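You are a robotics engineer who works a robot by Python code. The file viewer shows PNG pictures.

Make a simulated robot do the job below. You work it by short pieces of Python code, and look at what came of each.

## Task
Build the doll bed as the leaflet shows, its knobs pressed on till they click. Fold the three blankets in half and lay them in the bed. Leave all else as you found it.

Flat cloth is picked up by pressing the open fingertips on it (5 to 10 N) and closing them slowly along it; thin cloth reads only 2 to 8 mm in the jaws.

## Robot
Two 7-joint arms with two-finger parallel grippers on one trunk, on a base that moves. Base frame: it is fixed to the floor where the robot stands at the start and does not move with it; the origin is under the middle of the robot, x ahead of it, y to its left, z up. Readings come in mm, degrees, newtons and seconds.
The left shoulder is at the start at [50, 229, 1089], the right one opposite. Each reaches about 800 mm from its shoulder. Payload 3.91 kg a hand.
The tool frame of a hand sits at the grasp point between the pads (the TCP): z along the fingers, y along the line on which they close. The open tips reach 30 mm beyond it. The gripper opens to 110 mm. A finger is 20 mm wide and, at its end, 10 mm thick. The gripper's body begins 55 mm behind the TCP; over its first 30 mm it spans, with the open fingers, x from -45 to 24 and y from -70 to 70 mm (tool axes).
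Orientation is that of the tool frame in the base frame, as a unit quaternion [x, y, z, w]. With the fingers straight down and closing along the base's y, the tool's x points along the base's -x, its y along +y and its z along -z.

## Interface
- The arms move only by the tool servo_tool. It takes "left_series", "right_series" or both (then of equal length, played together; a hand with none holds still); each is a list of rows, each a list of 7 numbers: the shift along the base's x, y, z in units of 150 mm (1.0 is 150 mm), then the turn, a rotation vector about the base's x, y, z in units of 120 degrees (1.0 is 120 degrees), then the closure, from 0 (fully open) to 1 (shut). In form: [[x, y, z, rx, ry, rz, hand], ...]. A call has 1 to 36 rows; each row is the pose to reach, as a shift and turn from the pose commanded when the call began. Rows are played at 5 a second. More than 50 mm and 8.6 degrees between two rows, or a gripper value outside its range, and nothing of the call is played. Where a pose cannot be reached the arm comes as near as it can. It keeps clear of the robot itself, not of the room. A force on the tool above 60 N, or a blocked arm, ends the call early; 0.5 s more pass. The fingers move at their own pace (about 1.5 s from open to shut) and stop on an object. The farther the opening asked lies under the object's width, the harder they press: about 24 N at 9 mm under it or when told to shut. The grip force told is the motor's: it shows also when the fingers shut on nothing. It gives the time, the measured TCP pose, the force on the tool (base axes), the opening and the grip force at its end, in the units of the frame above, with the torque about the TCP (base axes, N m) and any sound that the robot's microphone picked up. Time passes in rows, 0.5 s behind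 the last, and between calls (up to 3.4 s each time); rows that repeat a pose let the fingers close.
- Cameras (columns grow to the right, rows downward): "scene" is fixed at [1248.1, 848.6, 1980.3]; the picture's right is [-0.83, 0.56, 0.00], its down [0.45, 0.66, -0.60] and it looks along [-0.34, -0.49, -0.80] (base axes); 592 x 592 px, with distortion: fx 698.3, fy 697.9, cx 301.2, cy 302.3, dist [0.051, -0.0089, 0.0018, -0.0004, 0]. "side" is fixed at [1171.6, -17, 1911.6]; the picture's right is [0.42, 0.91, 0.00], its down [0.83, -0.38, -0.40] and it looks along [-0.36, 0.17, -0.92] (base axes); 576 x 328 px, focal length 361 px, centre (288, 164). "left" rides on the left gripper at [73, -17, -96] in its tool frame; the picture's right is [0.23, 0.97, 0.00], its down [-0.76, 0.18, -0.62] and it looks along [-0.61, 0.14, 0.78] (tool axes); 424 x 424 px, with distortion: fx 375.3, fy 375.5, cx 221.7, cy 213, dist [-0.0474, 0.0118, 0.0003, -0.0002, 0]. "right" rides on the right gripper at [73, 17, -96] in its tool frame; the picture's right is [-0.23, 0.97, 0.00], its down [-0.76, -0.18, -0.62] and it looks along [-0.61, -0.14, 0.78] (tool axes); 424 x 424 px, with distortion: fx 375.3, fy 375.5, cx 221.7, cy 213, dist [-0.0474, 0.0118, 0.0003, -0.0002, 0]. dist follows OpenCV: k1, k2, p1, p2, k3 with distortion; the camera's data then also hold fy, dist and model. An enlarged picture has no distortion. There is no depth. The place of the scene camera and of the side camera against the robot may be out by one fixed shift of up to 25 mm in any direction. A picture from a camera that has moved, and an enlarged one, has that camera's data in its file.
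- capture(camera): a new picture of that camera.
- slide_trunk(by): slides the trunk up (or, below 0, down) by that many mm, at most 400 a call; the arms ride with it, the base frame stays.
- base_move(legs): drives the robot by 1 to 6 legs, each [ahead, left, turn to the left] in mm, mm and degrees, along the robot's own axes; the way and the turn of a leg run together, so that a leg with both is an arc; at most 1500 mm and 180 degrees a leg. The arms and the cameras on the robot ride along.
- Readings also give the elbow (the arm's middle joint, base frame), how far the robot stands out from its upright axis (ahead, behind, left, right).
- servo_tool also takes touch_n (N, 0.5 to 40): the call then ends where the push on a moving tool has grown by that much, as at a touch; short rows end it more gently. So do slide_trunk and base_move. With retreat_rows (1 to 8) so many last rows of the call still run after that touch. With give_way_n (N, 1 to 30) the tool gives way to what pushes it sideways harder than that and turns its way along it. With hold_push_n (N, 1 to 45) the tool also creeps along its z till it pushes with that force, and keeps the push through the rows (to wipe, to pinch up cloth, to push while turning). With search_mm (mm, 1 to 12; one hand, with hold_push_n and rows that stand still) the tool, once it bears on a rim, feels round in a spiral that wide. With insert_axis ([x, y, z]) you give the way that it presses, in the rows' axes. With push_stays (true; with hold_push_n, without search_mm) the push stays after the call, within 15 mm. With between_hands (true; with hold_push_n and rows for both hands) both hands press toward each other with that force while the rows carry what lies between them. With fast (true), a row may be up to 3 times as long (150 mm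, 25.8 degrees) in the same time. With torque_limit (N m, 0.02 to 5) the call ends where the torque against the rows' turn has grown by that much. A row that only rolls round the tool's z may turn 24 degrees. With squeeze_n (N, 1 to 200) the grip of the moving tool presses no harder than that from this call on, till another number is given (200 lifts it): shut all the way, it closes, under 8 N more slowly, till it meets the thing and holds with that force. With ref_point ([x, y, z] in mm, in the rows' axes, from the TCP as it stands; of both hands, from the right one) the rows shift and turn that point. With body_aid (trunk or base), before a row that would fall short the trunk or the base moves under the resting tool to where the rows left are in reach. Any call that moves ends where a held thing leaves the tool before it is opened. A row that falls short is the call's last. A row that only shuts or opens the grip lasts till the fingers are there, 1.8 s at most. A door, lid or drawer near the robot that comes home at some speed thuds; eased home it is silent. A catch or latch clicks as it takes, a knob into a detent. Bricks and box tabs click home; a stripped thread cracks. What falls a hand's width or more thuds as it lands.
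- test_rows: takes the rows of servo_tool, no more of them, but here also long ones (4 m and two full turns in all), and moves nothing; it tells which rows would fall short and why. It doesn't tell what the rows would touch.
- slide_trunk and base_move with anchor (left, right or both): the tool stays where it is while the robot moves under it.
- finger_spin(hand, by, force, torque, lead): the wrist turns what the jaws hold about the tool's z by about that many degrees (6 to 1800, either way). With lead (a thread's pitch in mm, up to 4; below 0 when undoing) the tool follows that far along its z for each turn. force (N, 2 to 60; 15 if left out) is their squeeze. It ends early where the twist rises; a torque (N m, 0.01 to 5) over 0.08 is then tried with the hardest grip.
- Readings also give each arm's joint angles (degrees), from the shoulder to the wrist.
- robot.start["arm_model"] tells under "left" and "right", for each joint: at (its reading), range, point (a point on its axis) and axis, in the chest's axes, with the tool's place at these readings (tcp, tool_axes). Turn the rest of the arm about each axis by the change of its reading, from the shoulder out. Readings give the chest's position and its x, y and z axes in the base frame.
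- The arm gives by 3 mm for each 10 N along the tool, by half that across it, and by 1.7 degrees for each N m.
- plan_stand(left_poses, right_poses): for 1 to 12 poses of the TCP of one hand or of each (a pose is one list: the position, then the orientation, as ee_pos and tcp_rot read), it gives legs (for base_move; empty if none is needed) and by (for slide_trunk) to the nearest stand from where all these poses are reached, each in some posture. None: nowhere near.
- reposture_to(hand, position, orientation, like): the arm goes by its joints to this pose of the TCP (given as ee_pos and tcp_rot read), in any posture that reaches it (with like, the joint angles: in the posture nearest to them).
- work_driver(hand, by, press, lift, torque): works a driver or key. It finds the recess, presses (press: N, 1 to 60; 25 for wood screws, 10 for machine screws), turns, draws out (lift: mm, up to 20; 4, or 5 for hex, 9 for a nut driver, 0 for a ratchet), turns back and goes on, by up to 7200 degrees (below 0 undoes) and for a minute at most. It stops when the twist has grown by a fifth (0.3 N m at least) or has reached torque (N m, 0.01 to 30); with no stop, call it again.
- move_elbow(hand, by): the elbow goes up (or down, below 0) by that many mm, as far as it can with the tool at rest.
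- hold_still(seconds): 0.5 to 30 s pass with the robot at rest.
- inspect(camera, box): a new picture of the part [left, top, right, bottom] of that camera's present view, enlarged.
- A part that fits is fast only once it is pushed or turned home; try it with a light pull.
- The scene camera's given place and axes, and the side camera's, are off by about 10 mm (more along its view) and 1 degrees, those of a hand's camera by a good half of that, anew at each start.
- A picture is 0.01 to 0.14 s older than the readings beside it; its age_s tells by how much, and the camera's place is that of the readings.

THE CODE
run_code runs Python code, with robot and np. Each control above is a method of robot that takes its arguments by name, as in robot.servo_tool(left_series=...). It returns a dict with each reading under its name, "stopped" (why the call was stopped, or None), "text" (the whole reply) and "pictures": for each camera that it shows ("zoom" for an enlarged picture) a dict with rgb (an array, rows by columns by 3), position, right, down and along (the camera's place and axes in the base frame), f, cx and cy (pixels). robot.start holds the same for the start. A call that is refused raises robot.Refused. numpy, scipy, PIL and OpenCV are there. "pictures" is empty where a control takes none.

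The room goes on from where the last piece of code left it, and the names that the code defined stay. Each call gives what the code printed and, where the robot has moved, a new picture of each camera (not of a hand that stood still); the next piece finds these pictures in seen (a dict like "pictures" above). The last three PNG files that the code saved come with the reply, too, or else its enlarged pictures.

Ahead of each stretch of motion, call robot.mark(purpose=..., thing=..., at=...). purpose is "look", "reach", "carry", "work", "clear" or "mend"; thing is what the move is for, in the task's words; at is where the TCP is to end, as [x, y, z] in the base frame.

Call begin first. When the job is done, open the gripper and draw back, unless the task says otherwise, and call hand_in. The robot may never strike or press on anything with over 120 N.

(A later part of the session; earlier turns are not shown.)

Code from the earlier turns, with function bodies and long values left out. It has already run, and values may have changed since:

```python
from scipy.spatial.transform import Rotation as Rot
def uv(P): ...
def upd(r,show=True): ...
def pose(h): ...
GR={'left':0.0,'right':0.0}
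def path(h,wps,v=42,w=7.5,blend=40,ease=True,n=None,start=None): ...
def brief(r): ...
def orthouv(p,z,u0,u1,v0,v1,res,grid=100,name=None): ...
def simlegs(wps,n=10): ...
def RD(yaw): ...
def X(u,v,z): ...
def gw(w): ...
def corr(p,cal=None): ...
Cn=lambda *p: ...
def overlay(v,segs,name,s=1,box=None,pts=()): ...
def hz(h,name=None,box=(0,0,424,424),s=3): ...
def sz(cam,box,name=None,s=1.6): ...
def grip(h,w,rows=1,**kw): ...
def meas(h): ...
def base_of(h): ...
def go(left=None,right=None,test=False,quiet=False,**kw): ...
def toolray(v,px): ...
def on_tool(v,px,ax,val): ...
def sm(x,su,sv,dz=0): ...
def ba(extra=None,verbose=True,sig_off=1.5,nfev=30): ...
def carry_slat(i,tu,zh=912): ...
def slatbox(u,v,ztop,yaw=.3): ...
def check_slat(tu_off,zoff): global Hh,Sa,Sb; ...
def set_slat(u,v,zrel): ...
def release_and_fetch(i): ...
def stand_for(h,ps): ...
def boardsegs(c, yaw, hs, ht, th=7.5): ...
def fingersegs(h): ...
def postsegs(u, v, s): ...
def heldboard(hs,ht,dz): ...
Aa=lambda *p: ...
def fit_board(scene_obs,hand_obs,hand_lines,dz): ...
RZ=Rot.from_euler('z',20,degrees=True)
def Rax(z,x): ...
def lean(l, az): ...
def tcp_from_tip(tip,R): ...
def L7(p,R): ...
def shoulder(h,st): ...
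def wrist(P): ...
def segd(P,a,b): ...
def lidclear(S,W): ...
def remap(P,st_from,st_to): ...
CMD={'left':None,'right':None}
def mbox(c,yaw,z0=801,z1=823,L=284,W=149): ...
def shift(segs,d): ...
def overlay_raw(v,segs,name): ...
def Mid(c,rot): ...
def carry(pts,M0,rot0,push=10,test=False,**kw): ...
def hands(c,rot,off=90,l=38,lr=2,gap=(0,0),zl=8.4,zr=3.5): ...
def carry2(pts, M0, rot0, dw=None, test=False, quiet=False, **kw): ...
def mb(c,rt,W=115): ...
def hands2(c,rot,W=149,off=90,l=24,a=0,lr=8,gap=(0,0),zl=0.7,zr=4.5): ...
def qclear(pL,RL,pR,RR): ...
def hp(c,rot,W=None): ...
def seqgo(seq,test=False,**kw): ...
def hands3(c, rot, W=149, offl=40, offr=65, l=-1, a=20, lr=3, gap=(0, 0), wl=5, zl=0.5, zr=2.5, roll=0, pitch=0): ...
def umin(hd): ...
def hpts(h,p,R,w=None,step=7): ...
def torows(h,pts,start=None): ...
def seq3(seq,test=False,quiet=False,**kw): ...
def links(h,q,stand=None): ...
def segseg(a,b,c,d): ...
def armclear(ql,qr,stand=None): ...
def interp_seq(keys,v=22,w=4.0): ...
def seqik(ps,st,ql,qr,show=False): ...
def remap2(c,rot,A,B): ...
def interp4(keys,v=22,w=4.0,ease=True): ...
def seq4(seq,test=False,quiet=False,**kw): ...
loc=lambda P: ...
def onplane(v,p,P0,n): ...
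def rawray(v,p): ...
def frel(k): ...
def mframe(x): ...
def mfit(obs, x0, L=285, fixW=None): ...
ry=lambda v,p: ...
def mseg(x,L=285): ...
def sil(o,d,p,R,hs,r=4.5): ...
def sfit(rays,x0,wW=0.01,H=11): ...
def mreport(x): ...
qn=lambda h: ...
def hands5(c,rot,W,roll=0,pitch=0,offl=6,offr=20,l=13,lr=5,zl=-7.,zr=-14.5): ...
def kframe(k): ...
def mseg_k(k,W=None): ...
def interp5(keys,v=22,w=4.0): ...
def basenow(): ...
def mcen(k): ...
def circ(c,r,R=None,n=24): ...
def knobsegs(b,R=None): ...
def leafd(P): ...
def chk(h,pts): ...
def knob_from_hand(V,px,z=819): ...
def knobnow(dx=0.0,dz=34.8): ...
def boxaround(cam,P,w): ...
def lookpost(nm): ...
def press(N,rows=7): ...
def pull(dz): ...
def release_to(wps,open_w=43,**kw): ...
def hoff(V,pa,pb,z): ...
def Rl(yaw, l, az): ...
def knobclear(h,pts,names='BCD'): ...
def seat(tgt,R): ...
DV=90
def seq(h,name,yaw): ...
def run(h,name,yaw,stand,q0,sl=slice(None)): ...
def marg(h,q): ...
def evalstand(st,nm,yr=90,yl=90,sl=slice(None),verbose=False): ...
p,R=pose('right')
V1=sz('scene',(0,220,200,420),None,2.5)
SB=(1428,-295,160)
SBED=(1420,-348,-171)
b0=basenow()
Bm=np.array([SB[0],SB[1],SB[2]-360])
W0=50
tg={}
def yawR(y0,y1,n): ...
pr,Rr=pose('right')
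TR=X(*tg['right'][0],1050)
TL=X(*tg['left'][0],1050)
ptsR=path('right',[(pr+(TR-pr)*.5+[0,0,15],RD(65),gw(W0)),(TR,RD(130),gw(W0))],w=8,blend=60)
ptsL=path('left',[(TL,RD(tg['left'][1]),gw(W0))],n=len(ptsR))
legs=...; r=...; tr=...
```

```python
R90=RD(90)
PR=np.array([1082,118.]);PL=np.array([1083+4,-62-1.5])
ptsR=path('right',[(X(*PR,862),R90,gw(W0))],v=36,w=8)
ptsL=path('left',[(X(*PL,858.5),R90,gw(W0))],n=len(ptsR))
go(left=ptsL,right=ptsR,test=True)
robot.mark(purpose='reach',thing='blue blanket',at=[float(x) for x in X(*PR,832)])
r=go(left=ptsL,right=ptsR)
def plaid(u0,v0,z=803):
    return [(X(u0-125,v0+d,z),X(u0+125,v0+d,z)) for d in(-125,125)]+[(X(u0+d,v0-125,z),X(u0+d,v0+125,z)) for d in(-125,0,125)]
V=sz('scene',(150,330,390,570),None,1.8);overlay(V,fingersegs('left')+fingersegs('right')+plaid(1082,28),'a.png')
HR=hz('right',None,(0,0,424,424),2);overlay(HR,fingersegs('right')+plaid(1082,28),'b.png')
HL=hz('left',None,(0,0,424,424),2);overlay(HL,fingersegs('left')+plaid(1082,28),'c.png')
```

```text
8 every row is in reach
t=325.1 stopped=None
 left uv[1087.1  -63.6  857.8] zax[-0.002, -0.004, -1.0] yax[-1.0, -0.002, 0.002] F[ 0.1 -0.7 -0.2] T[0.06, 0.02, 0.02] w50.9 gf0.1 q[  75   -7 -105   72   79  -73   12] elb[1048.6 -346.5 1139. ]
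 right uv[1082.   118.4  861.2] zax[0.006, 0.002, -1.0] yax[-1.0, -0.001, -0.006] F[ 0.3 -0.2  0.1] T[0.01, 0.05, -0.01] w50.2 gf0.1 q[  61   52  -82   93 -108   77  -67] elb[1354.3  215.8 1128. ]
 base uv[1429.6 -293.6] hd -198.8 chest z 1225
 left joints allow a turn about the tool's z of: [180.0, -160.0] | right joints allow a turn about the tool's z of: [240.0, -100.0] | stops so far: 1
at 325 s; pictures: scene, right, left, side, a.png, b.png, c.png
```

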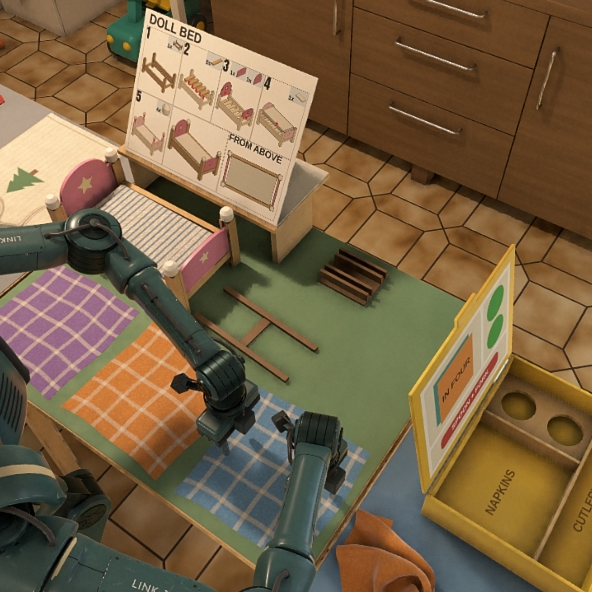

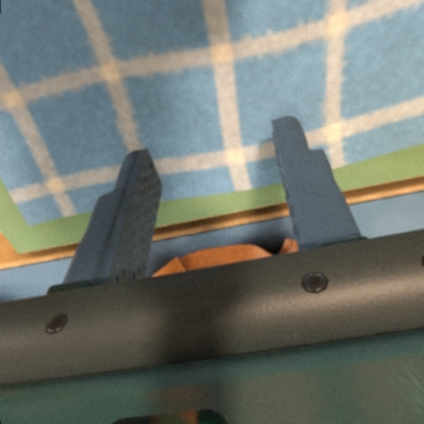

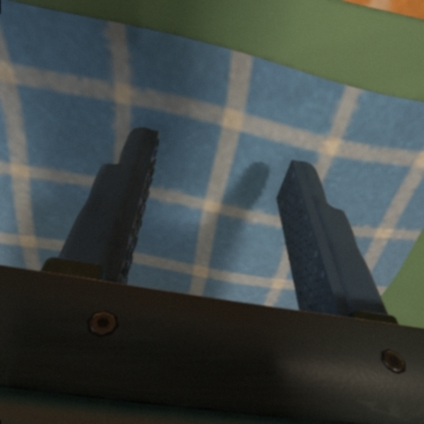

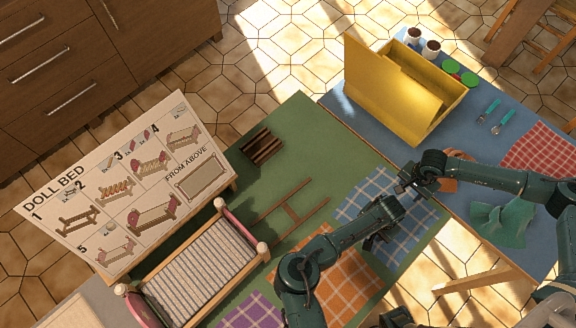

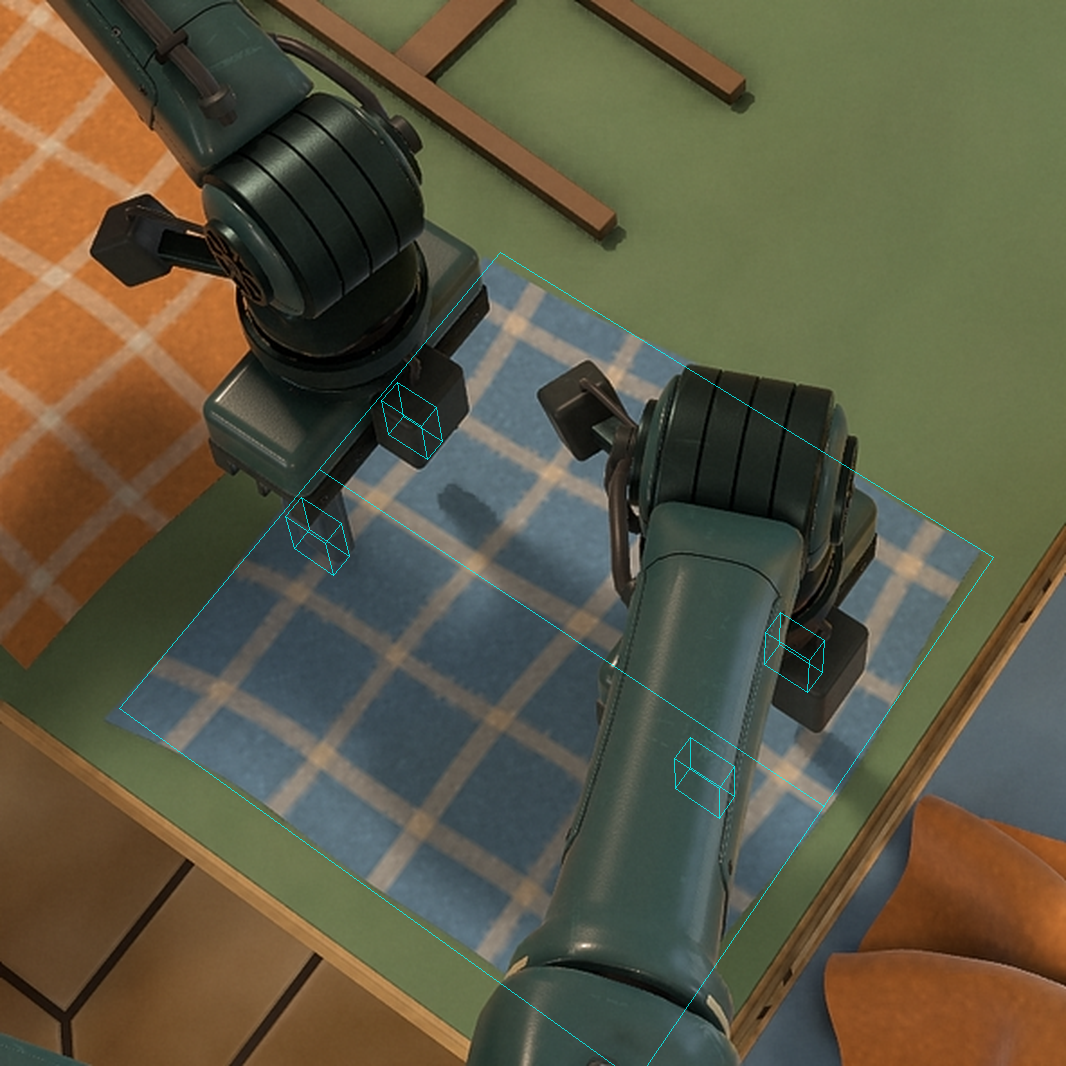

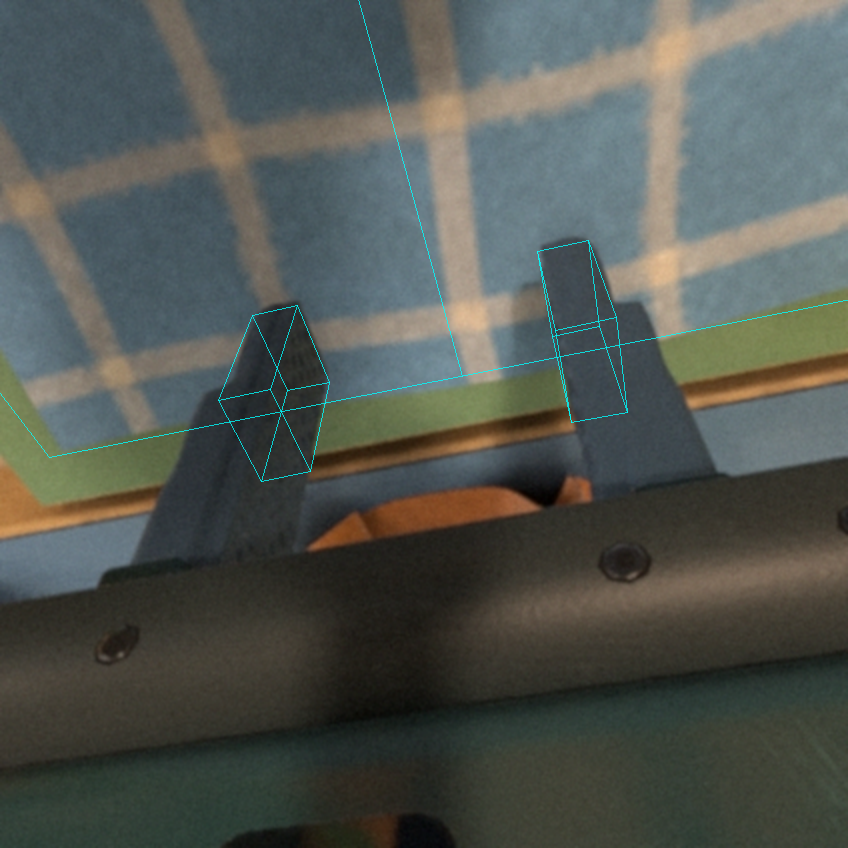

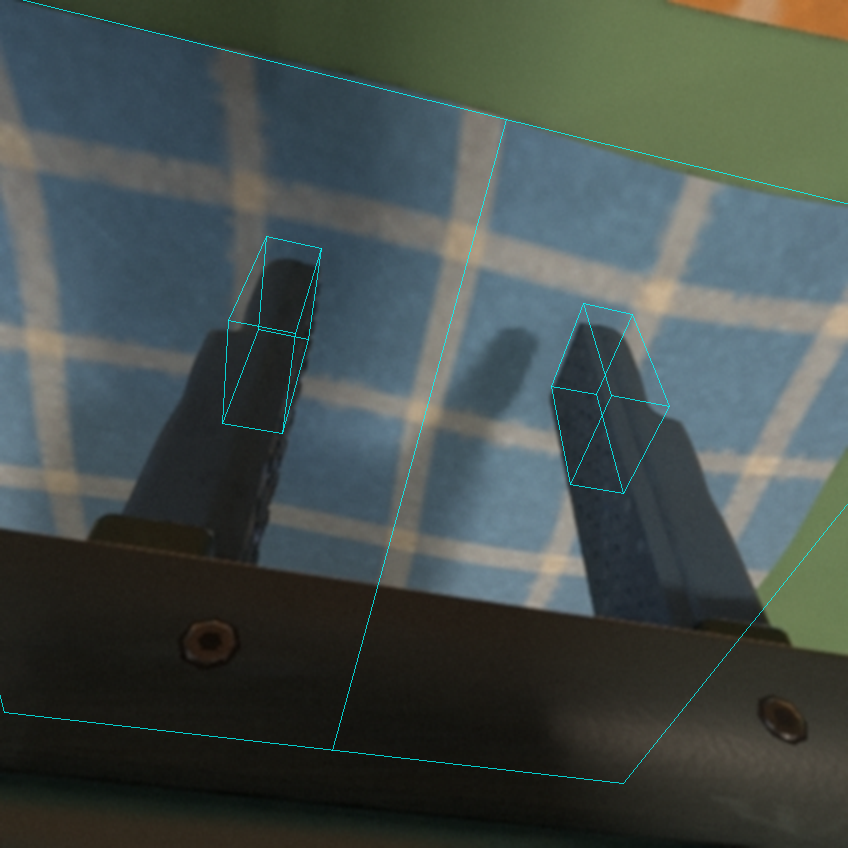

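```python
PR=np.array([1081.5,118.]);PL=np.array([1088.5,-63])
g=gw(W0)
r=go(left=[(X(*PL,z),R90,g) for z in(846,836.5,833)],right=[(X(*PR,z),R90,g) for z in(849.5,840,836.5)])
robot.mark(purpose='work',thing='blue blanket',at=[float(x) for x in X(*PR,832)])
def both(rows,**kw):
    r=robot.servo_tool(left_series=rows,right_series=rows,**kw);upd(r,False);brief(r)
    for h in('left','right'): GR[h]=rows[-1][6];CMD[h]=None
    return r
r=both([[0,0,0,0,0,0,g]]*4,hold_push_n=7.5)
```

```text
t=326.1 stopped=None
 left uv[1088.7  -62.6  833.3] zax[0.006, 0.002, -1.0] yax[-1.0, -0.002, -0.006] F[-0.5 -0.2 -0.3] T[0.04, -0.07, 0.01] w50.9 gf0.0 q[  72   -8 -108   69   78  -70   11] elb[1055.6 -342.7 1127.9]
 right uv[1081.8  117.6  837.2] zax[-0.005, 0.004, -1.0] yax[-1.0, -0.002, 0.005] F[-0.2 -0.3 -0.3] T[0.06, -0.02, 0.0] w50.2 gf0.1 q[  59   50  -83   90 -110   73  -67] elb[1353.3  212.  1118. ]
 base uv[1429.6 -293.6] hd -198.8 chest z 1226
 left joints allow a turn about the tool's z of: [180.0, -190.0] | right joints allow a turn about the tool's z of: [270.0, -100.0] | stops so far: 1
t=327.2 stopped=None
 left uv[1089.4  -62.2  828.5] zax[0.005, 0.003, -1.0] yax[-1.0, 0.001, -0.005] F[ 0.2 -1.6  9.4] T[-0.03, -0.15, -0.01] w48.0 gf2.7 q[  72   -9 -108   68   78  -70   10] elb[1057.1 -341.2 1124. ]
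 right uv[1081.8  118.   832.3] zax[-0.002, 0.006, -1.0] yax[-1.0, -0.002, 0.002] F[1.7 1.1 8.1] T[0.16, -0.1, -0.01] w50.4 gf0.5 q[  59   50  -83   89 -111   73  -67] elb[1351.1  209.5 1116. ]
 base uv[1429.7 -293.6] hd -198.8 chest z 1226
 left joints allow a turn about the tool's z of: [180.0, -190.0] | right joints allow a turn about the tool's z of: [270.0, -100.0] | stops so far: 1
at 327 s; pictures: scene, right, left, side
```

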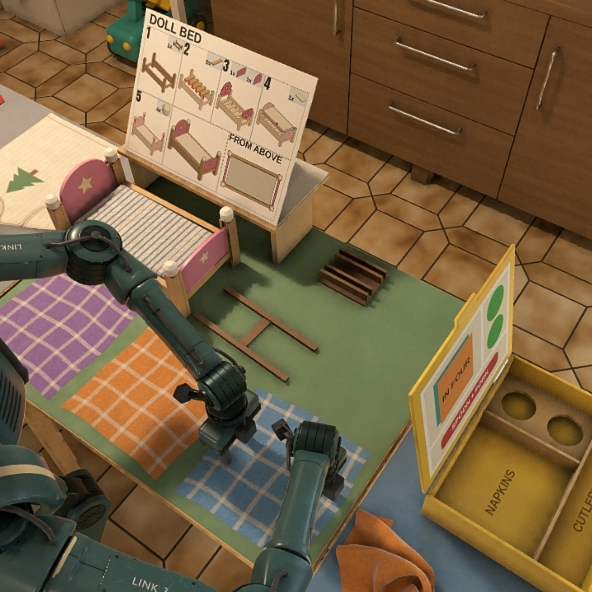

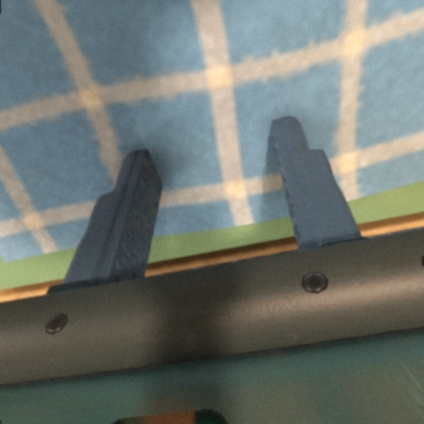

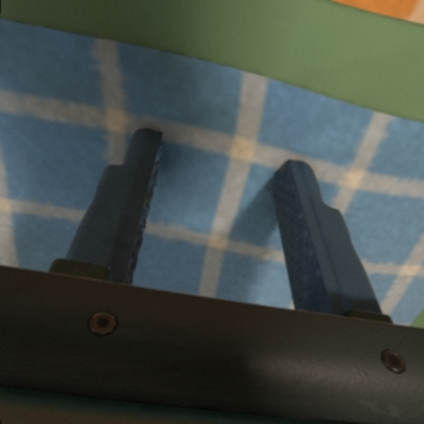

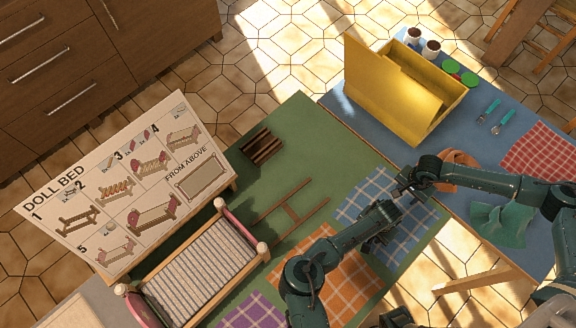

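```python
rows=[[0,0,0,0,0,0,gw(w)] for w in(44,38,32,26,20,14,7,0,0,0)]
r=both(rows,hold_push_n=7.5)
V=sz('scene',(150,330,390,570),'a.png',1.8)
```

```text
t=335.6 stopped=None
 left uv[1088.5  -61.2  828.8] zax[-0.005, 0.014, -1.0] yax[-1.0, 0.004, 0.005] F[-1.3  1.6  7.3] T[0.13, 0.06, 0.03] w7.7 gf3.3 q[  72   -8 -108   68   77  -69   11] elb[1056.6 -342.1 1125.1]
 right uv[1079.9  116.3  832.5] zax[-0.007, -0.0, -1.0] yax[-1.0, -0.002, 0.007] F[-0.4 -2.1  7.4] T[0.0, 0.01, 0.0] w2.2 gf6.7 q[  59   50  -83   89 -110   73  -67] elb[1351.1  209.5 1116. ]
 base uv[1429.6 -293.6] hd -198.8 chest z 1226
 left joints allow a turn about the tool's z of: [180.0, -190.0] | right joints allow a turn about the tool's z of: [270.0, -100.0] | stops so far: 1
at 336 s; pictures: scene, right, left, side, a.png
```

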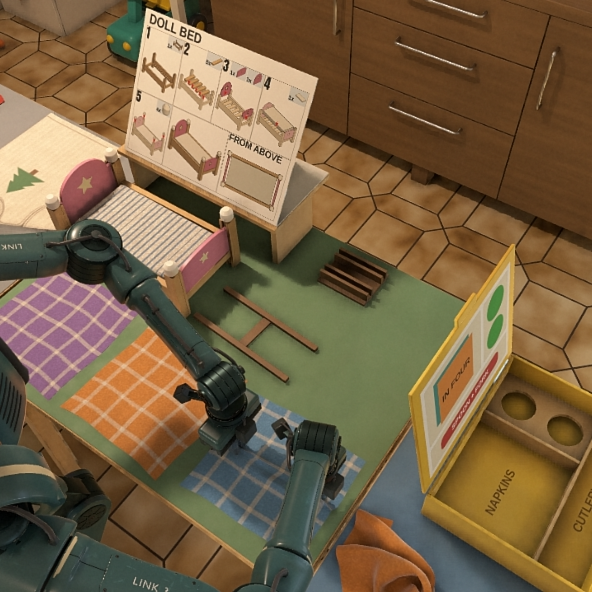

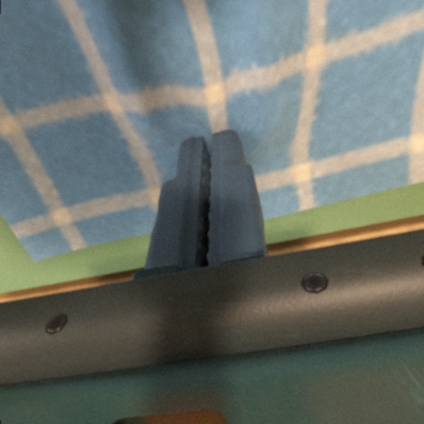

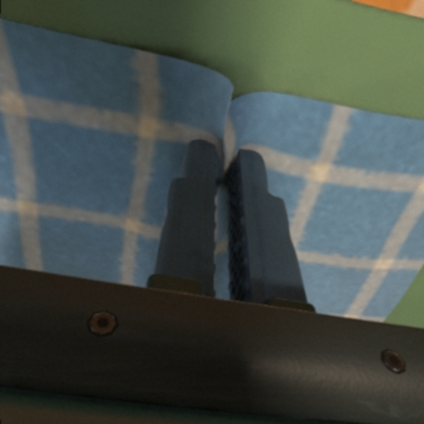

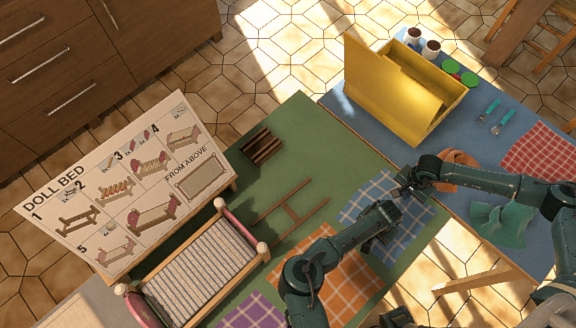

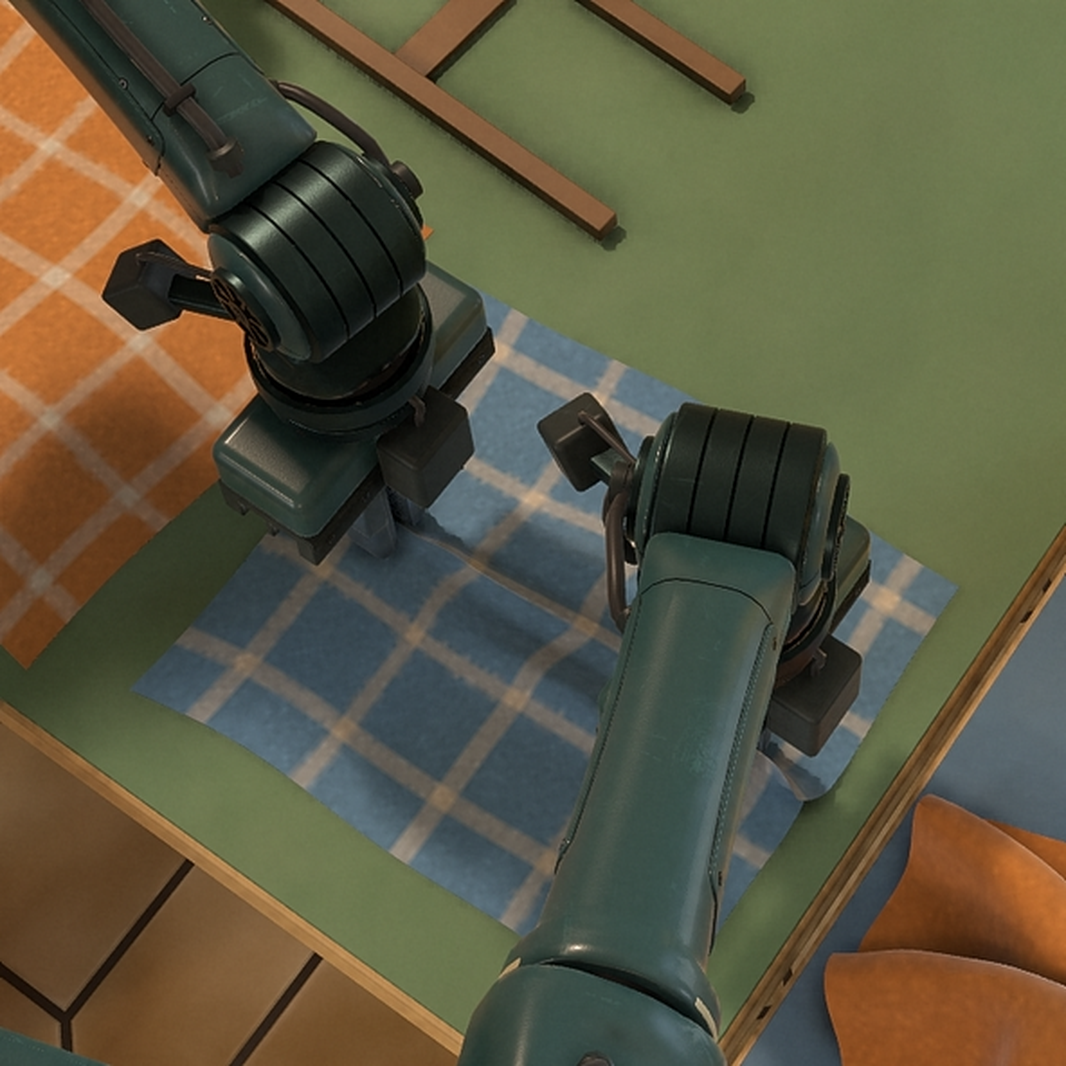

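```python
r=both([[0,0,0,0,0,0,1.0]]*2)
```

```text
t=336.1 stopped=None
 left uv[1088.5  -61.2  828.8] zax[-0.005, 0.014, -1.0] yax[-1.0, 0.004, 0.005] F[-1.1  1.4  7.4] T[0.14, 0.1, 0.03] w7.7 gf3.4 q[  72   -8 -108   68   77  -69   11] elb[1056.6 -342.1 1125.1]
 right uv[1079.9  116.3  832.5] zax[-0.007, -0.0, -1.0] yax[-1.0, -0.002, 0.007] F[-0.3 -2.   7.3] T[-0.01, 0.02, 0.01] w2.2 gf6.5 q[  59   50  -83   89 -110   73  -67] elb[1351.1  209.5 1116. ]
 base uv[1429.6 -293.6] hd -198.8 chest z 1226
 left joints allow a turn about the tool's z of: [180.0, -190.0] | right joints allow a turn about the tool's z of: [270.0, -100.0] | stops so far: 1
at 336 s; pictures: scene, side
```

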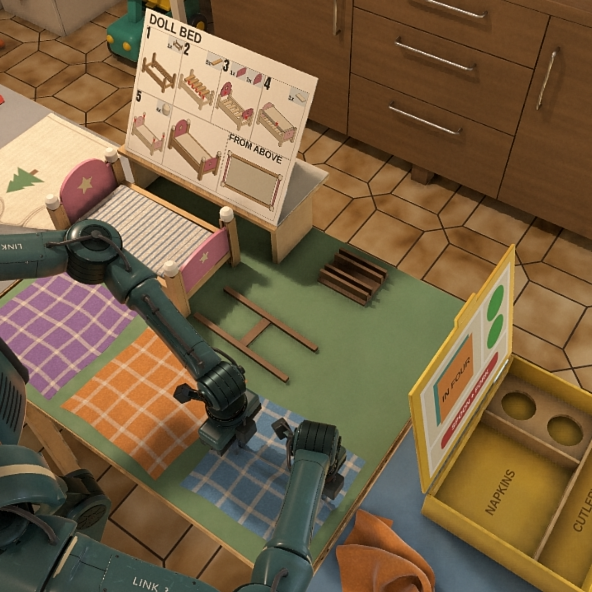

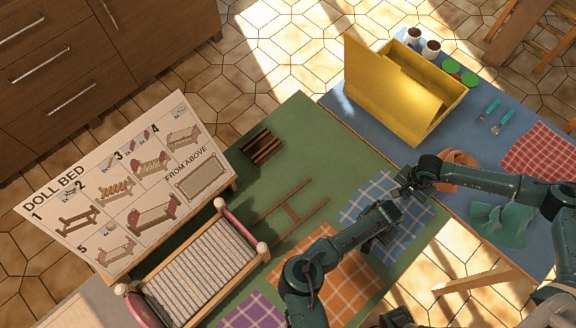

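```python
r=both([[0,0,0,0,0,0,1.0]]*3,squeeze_n=20)
print(r['text'])
```

```text
t=336.8 stopped=None
 left uv[1088.6  -60.9  828.7] zax[-0.001, 0.012, -1.0] yax[-1.0, 0.006, 0.001] F[-0.6  0.9  7.8] T[0.08, -0.01, 0.02] w1.9 gf23.9 q[  72   -8 -108   68   78  -69   10] elb[1056.7 -341.9 1124.1]
 right uv[1080.   116.3  832.5] zax[-0.012, -0.001, -1.0] yax[-1.0, -0.004, 0.012] F[-0.4 -0.8  9.1] T[0.01, 0.0, 0.01] w1.9 gf23.7 q[  58   50  -83   90 -111   72  -67] elb[1352.4  210.  1116.1]
 base uv[1429.6 -293.6] hd -198.8 chest z 1226
 left joints allow a turn about the tool's z of: [180.0, -190.0] | right joints allow a turn about the tool's z of: [270.0, -100.0] | stops so far: 1
clock: 336.8
left_ee_pos: [1043.8, 315.1, 828.7]
left_tcp_rot: [0.817, -0.576, -0.005, -0.003]
left_ft_force: [-0.9, 0.6, 7.8]
left_mean force: [-0.83, 0.86, 8.2]
left_wrist_torque: [0.08, -0.01, 0.02]
left_width: 1.9
left_grasp_force: 23.9
left_joint angles: [71.6, -8.4, -107.5, 68.2, 77.6, -69.4, 10.1]
left_elbow: [1109.9, 40.1, 1124.1]
right_ee_pos: [975.1, 478.7, 832.5]
right_tcp_rot: [0.82, -0.572, -0.003, 0.005]
right_ft_force: [-0.1, -0.9, 9.1]
right_mean force: [0.18, -1.41, 8.6]
right_wrist_torque: [0.01, 0.0, 0.01]
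right_width: 1.9
right_grasp_force: 23.7
right_joint angles: [58.5, 49.9, -82.7, 89.6, -110.7, 72.4, -67.4]
right_elbow: [1199.0, 659.9, 1116.1]
left joints allow a turn about the tool's z of: [180.0, -190.0]
right joints allow a turn about the tool's z of: [270.0, -100.0]
trunk travel left (down, up): [-446.0, 57.0]
robot x, y, heading: [1443.8, 213.1, -178.8]
stands out: [520.0, 300.0, 300.0, 520.0]
chest position: [1444.0, 211.0, 1226.1]
chest axes: [[-0.9998, -0.0214, 0.0011], [0.0214, -0.9998, -0.0006], [0.0011, -0.0006, 1.0]]
stops so far: 1
at 337 s; pictures: scene, left, side
```

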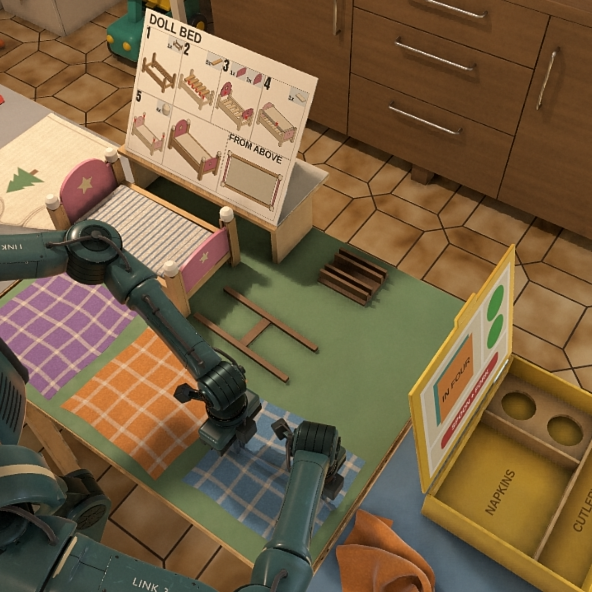

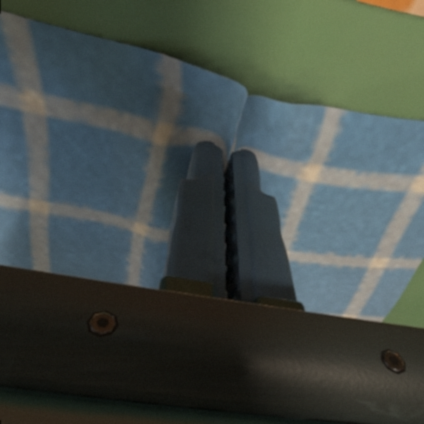

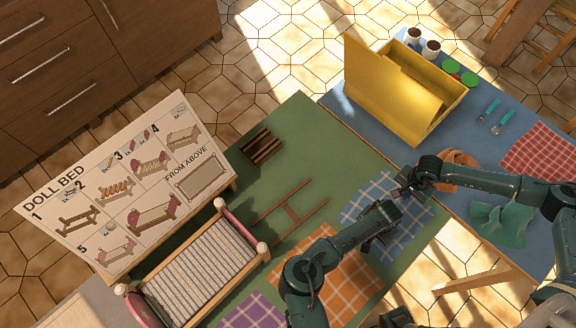

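```python
pr,Rr=pose('right');pl,Rl_=pose('left')
robot.mark(purpose='work',thing='blue blanket',at=[float(x) for x in pr+[0,0,270]])
zs=[8,25,52,84,118,152,186,220,250,268,274]
rows=[[0,0,z/150,0,0,0,1.0] for z in zs]
print(robot.test_rows(left_series=rows,right_series=rows)['text'])
r=both(rows)
V=sz('scene',(130,260,400,530),'a.png',1.8)
V2=sz('side',(300,110,500,300),'b.png',1.8)
```

```text
every row is in reach
t=339.5 stopped=None
 left uv[1088.5  -62.1 1099. ] zax[0.002, 0.011, -1.0] yax[-1.0, 0.005, -0.002] F[-0.4  5.  -0.7] T[0.15, 0.04, 0.02] w1.9 gf23.8 q[ 97  -4 -86  82  97 -93  14] elb[1031.7 -358.6 1266. ]
 right uv[1081.9  116.4 1101.4] zax[-0.007, -0.007, -1.0] yax[-1.0, -0.004, 0.007] F[ 0.3 -4.9  0.2] T[-0.21, -0.06, -0.02] w1.9 gf23.5 q[ 84  55 -70 101 -90 105 -63] elb[1350.5  231.2 1212.1]
 base uv[1429.6 -293.6] hd -198.8 chest z 1225
 left joints allow a turn about the tool's z of: [180.0, -160.0] | right joints allow a turn about the tool's z of: [230.0, -100.0] | stops so far: 1
at 341 s; pictures: scene, right, left, side, a.png, b.png
```

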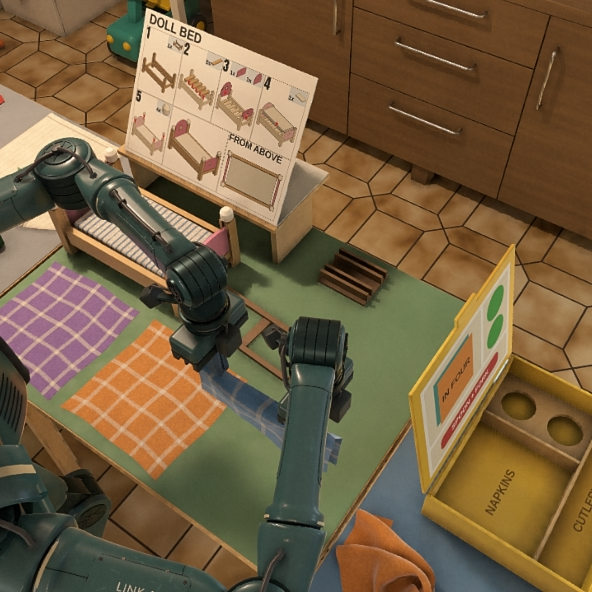

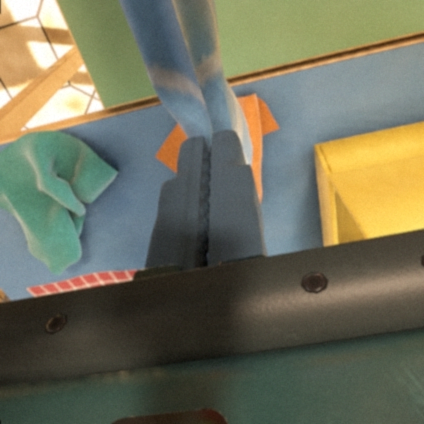

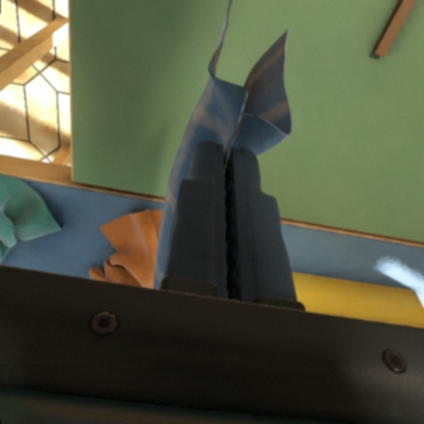

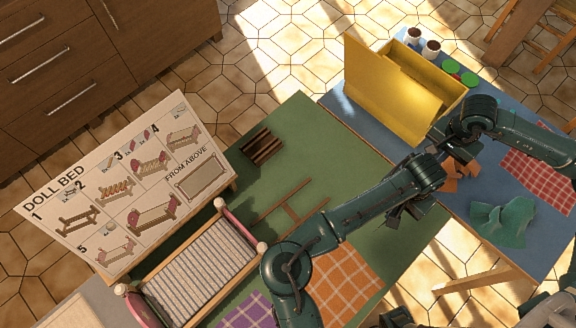

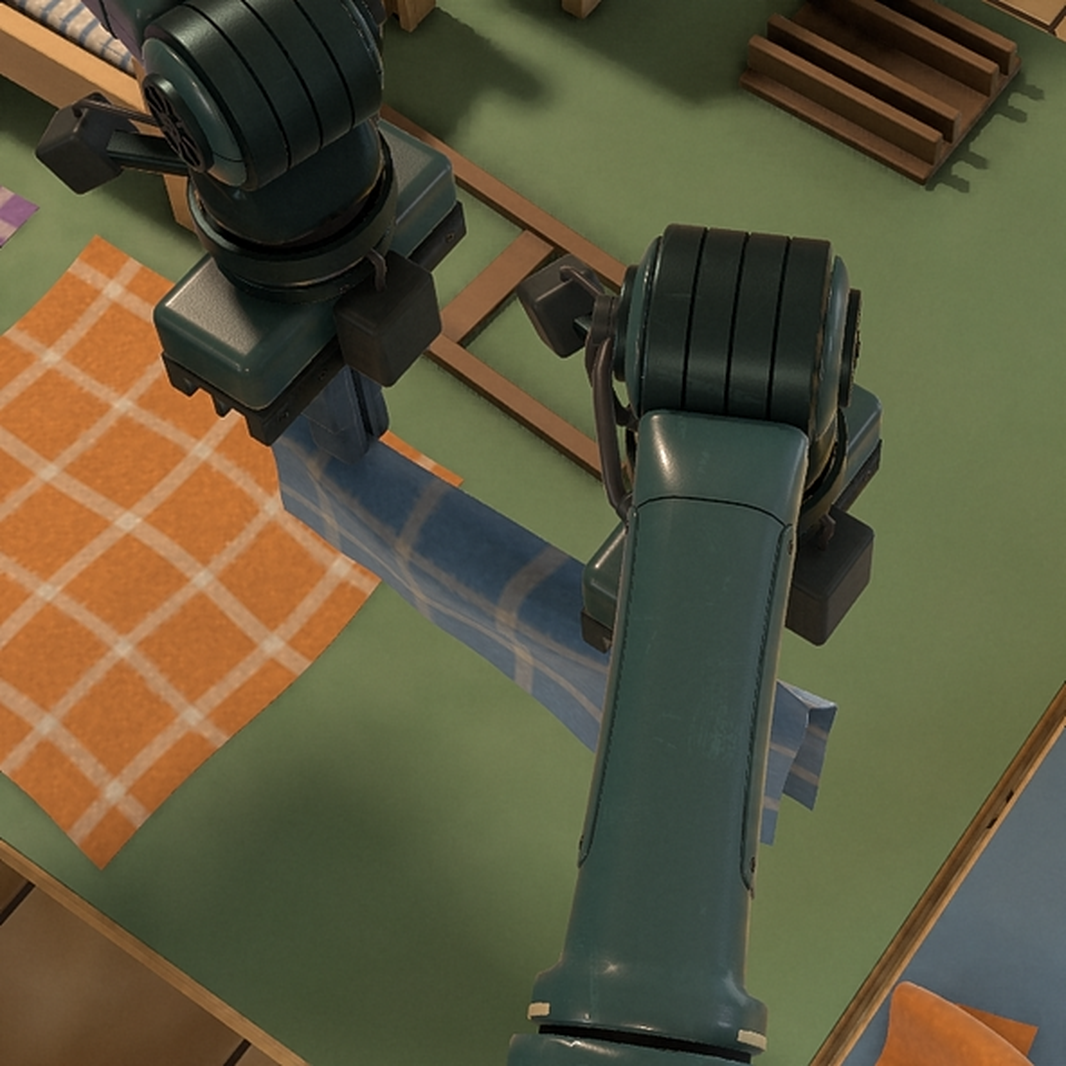

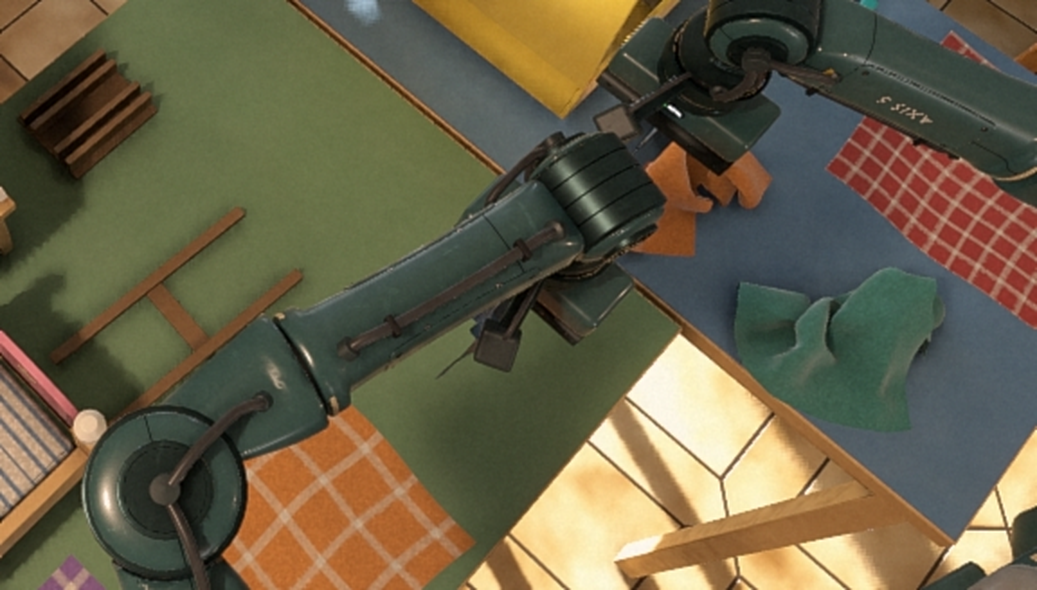

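```python
def on_v(V,px,v):
    o,d=ry(V,px);o=RZ.inv().apply(o);d=RZ.inv().apply(d);return np.round(o+d*(v-o[1])/d[1],1)
def on_u(V,px,u):
    o,d=ry(V,px);o=RZ.inv().apply(o);d=RZ.inv().apply(d);return np.round(o+d*(u-o[0])/d[0],1)
for px in[(812,810),(772,845),(837,705),(805,708)]: print(px,on_v(V,px,148),on_u(V,px,1082))
HL=hz('left','a.png',(0,0,424,424),2)
for px in[(574,63),(458,0),(580,265),(495,178),(420,145)]: print(px,on_v(HL,px,-95))
print(V2['rgb'].shape, on_v(V2,(437,377),-95), on_u(V2,(437,377),1090))
```

```text
(812, 810) [1082.2  148.   987.9] [1082.   147.9  987.2]
(772, 845) [1110.1  148.  1008.6] [1082.   130.4  930.9]
(837, 705) [1068.7  148.  1054.8] [1082.   155.4 1086.1]
(805, 708) [1091.3  148.  1090.8] [1082.   142.5 1068.5]
(574, 63) [1060.8  -95.   978.6]
(458, 0) [1092.4  -95.   928.8]
(580, 265) [1077.9  -95.  1104.7]
(495, 178) [1088.2  -95.  1079.5]
(420, 145) [1100.5  -95.  1072.3]
(590, 1037, 3) [1088.8  -95.   945.4] [1090.  -263.3 1431.8]
at 341 s; pictures: a.png
```

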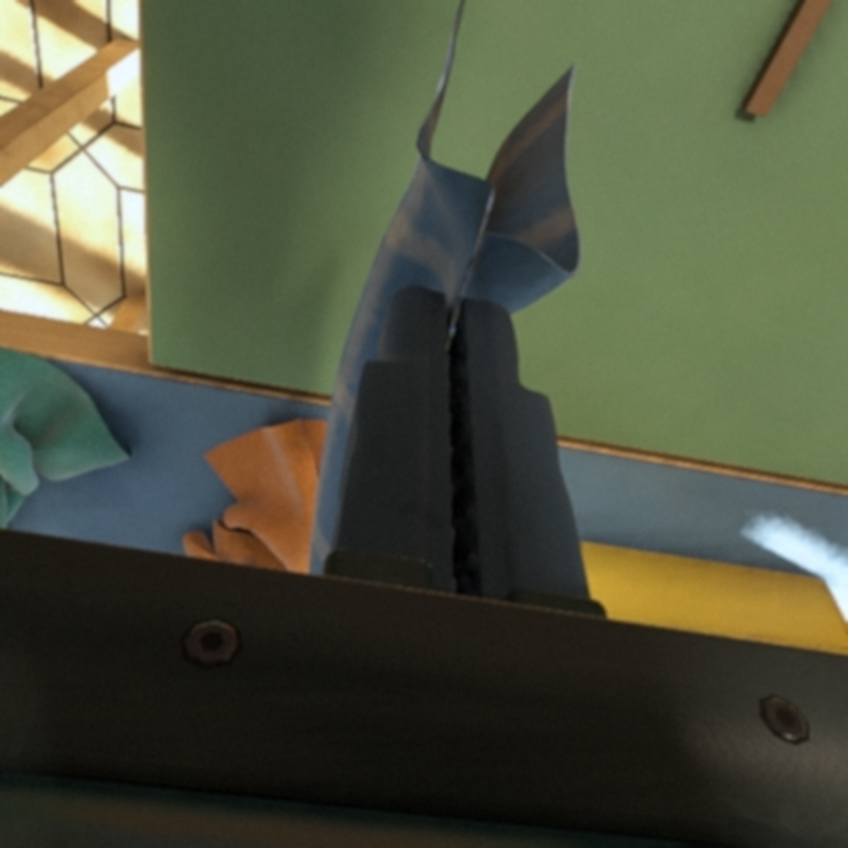

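```python
legs,tr=simlegs([SBED]);print(legs)
robot.mark(purpose='carry',thing='blue blanket',at=[float(x) for x in X(890,-405,925)])
r=robot.base_move(legs=legs);upd(r,False);brief(r)
```

```text
[[4.976154004671466, 55.60578504275209, 27.80000000000001]]
t=342.9 stopped=None
 left uv[1010.1 -299.1 1099.2] zax[-0.004, 0.011, -1.0] yax[-0.89, -0.457, -0.002] F[-2.1  3.1 -0.4] T[0.16, 0.12, 0.01] w1.9 gf23.9 q[ 97  -4 -86  82  97 -93  14] elb[1096. -588. 1266.]
 right uv[ 922.  -144.  1101.6] zax[-0.004, -0.01, -1.0] yax[-0.887, -0.462, 0.008] F[ 2.1 -3.9  0.2] T[-0.07, -0.14, -0.03] w1.9 gf24.3 q[ 84  55 -70 101 -90 105 -63] elb[1107.5   81.1 1212.1]
 base uv[1415.  -345.6] hd -171.3 chest z 1225
 stops so far: 1
at 343 s; pictures: scene, right, left, side
```

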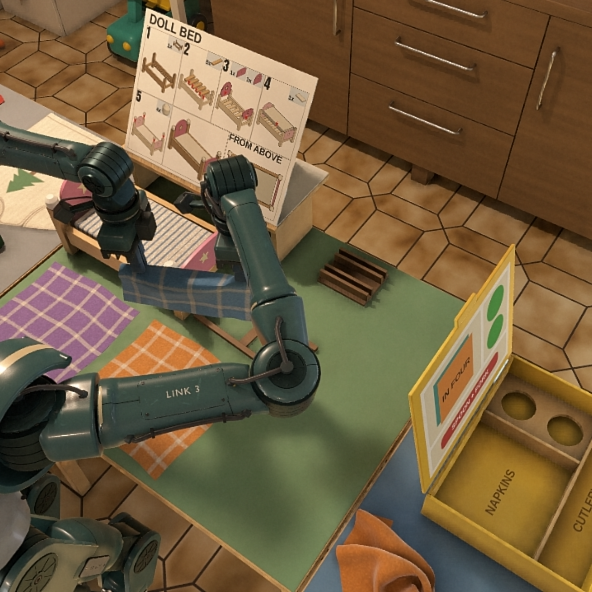

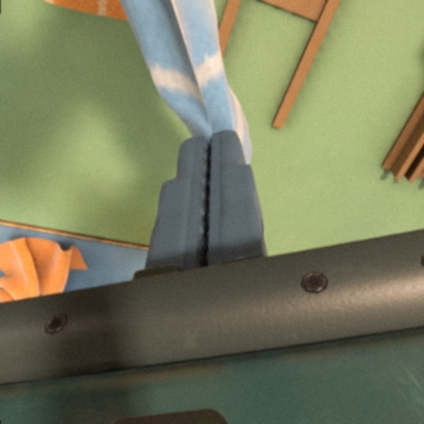

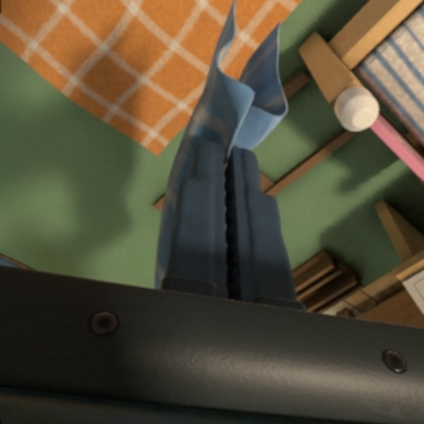

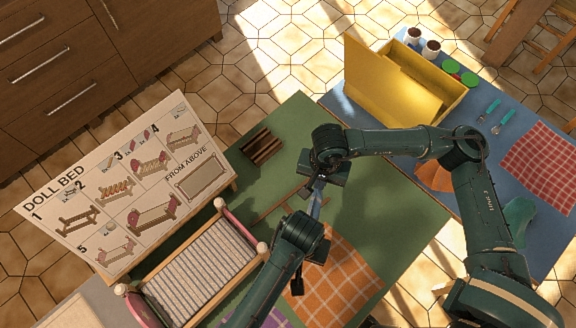

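```python
V=sz('scene',(90,210,290,380),'a.png',1.8)
def tipof(h):
    p,R=pose(h);return uv(p+R.apply([0,0,30]))
def pair(c,rot,ln,d,offL):
    """c: tip centre (u,v,z); rot: line's turn from the v axis; ln: lean toward the line's +u side"""
    Rz=Rot.from_euler('z',rot,degrees=True);R=Rl(90+rot,ln,rot);out={}
    for h,s,o in(('right',1,np.zeros(3)),('left',-1,np.array(offL))):
        t=np.array(c,float)+Rz.apply(np.array([0,s*d/2,0])+o)
        out[h]=(X(*t)-R.apply([0,0,30]),R)
    return out
from scipy.interpolate import PchipInterpolator
def pairpath(keys,d,offL,g=1.0,v=36,n=None,ease=(True,True)):
    K=np.array(keys,float) # u,v,z,rot,lean
    s=np.r_[0,np.cumsum(np.maximum(np.linalg.norm(np.diff(K[:,:3],axis=0),axis=1),np.abs(np.diff(K[:,3:],axis=0)).max(1)*4))]
    f=PchipInterpolator(s,K);ss=np.linspace(0,s[-1],300);P=f(ss)
    a=np.r_[0,np.cumsum(np.maximum(np.linalg.norm(np.diff(P[:,:3],axis=0),axis=1),np.abs(np.diff(P[:,3:],axis=0)).max(1)*4))]
    N=n or int(np.ceil(a[-1]/v+.6*ease[0]+ease[1]));w=np.ones(N)
    if ease[0]: w[0]=.45
    if ease[1]: w[-1]=.3;w[-2]=.7
    t=np.cumsum(w)/w.sum();Q=f(np.interp(t*a[-1],a,ss))
    d=np.broadcast_to(d,(2,));L=[];R_=[]
    for ti,q in zip(t,Q):
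        o=pair(q[:3],q[3],q[4],d[0]+(d[1]-d[0])*min(1,ti*3),offL);L.append((*o['left'],g));R_.append((*o['right'],g))
    return L,R_,Q
tr_,tl_=tipof('right'),tipof('left');print(tr_,tl_)
rot0=27.5;offL=np.array([6.5,0,-3.0])
tl2=tl_-Rot.from_euler('z',rot0,degrees=True).apply(offL);c0=(tr_+tl2)/2;d0=np.linalg.norm(tr_-tl2);print(c0,d0,np.degrees(np.arctan2(-(tr_-tl2)[0],(tr_-tl2)[1])))
VB=-497
keys=[(*c0,rot0,0),(900,-360,1092,14,8),(815,-470,1085,3,13),(762,VB,1045,0,15),(750,VB,1003,0,15)]
L1,R1,Q=pairpath(keys,(d0,d0-1.5),offL)
keys2=[(750,VB,1003,0,15),(768,VB,975,0,18),(810,VB,945,0,27),(850,VB,917,0,36),(871,VB,903,0,40)]
L2,R2,Q2=pairpath(keys2,d0-1.5,offL,v=20)
print(np.round(Q));print(np.round(Q2))
print(chk('left',L1+L2),chk('right',R1+R2),knobclear('left',L1+L2,'ABCD'),knobclear('right',R1+R2,'ABCD'))
r=go(left=L1+L2,right=R1+R2,test=True)
```

```text
[ 921.9 -144.3 1071.6] [1010.  -298.8 1069.2]
[ 963.1 -223.1 1071.9] 177.6564119827759 27.60059770142874
[[ 958. -237. 1075.   26.    1.]
 [ 947. -267. 1082.   23.    3.]
 [ 934. -297. 1087.   20.    5.]
 [ 919. -326. 1090.   17.    6.]
 [ 903. -355. 1092.   15.    8.]
 [ 886. -383. 1092.   12.    9.]
 [ 868. -411. 1091.    9.   10.]
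 [ 848. -437. 1089.    6.   11.]
 [ 826. -461. 1087.    4.   12.]
 [ 800. -480. 1079.    2.   14.]
 [ 775. -493. 1062.    0.   15.]
 [ 757. -497. 1035.    0.   15.]
 [ 751. -497. 1013.    0.   15.]
 [ 750. -497. 1003.    0.   15.]]
[[ 754. -497.  995.    0.   16.]
 [ 764. -497.  980.    0.   17.]
 [ 777. -497.  966.    0.   20.]
 [ 793. -497.  956.    0.   23.]
 [ 809. -497.  946.    0.   27.]
 [ 824. -497.  935.    0.   30.]
 [ 840. -497.  924.    0.   34.]
 [ 855. -497.  913.    0.   37.]
 [ 866. -497.  906.    0.   39.]
 [ 871. -497.  903.    0.   40.]]
74 70 30.7 12.5
24 every row is in reach
at 344 s; pictures: scene, side, a.png
```

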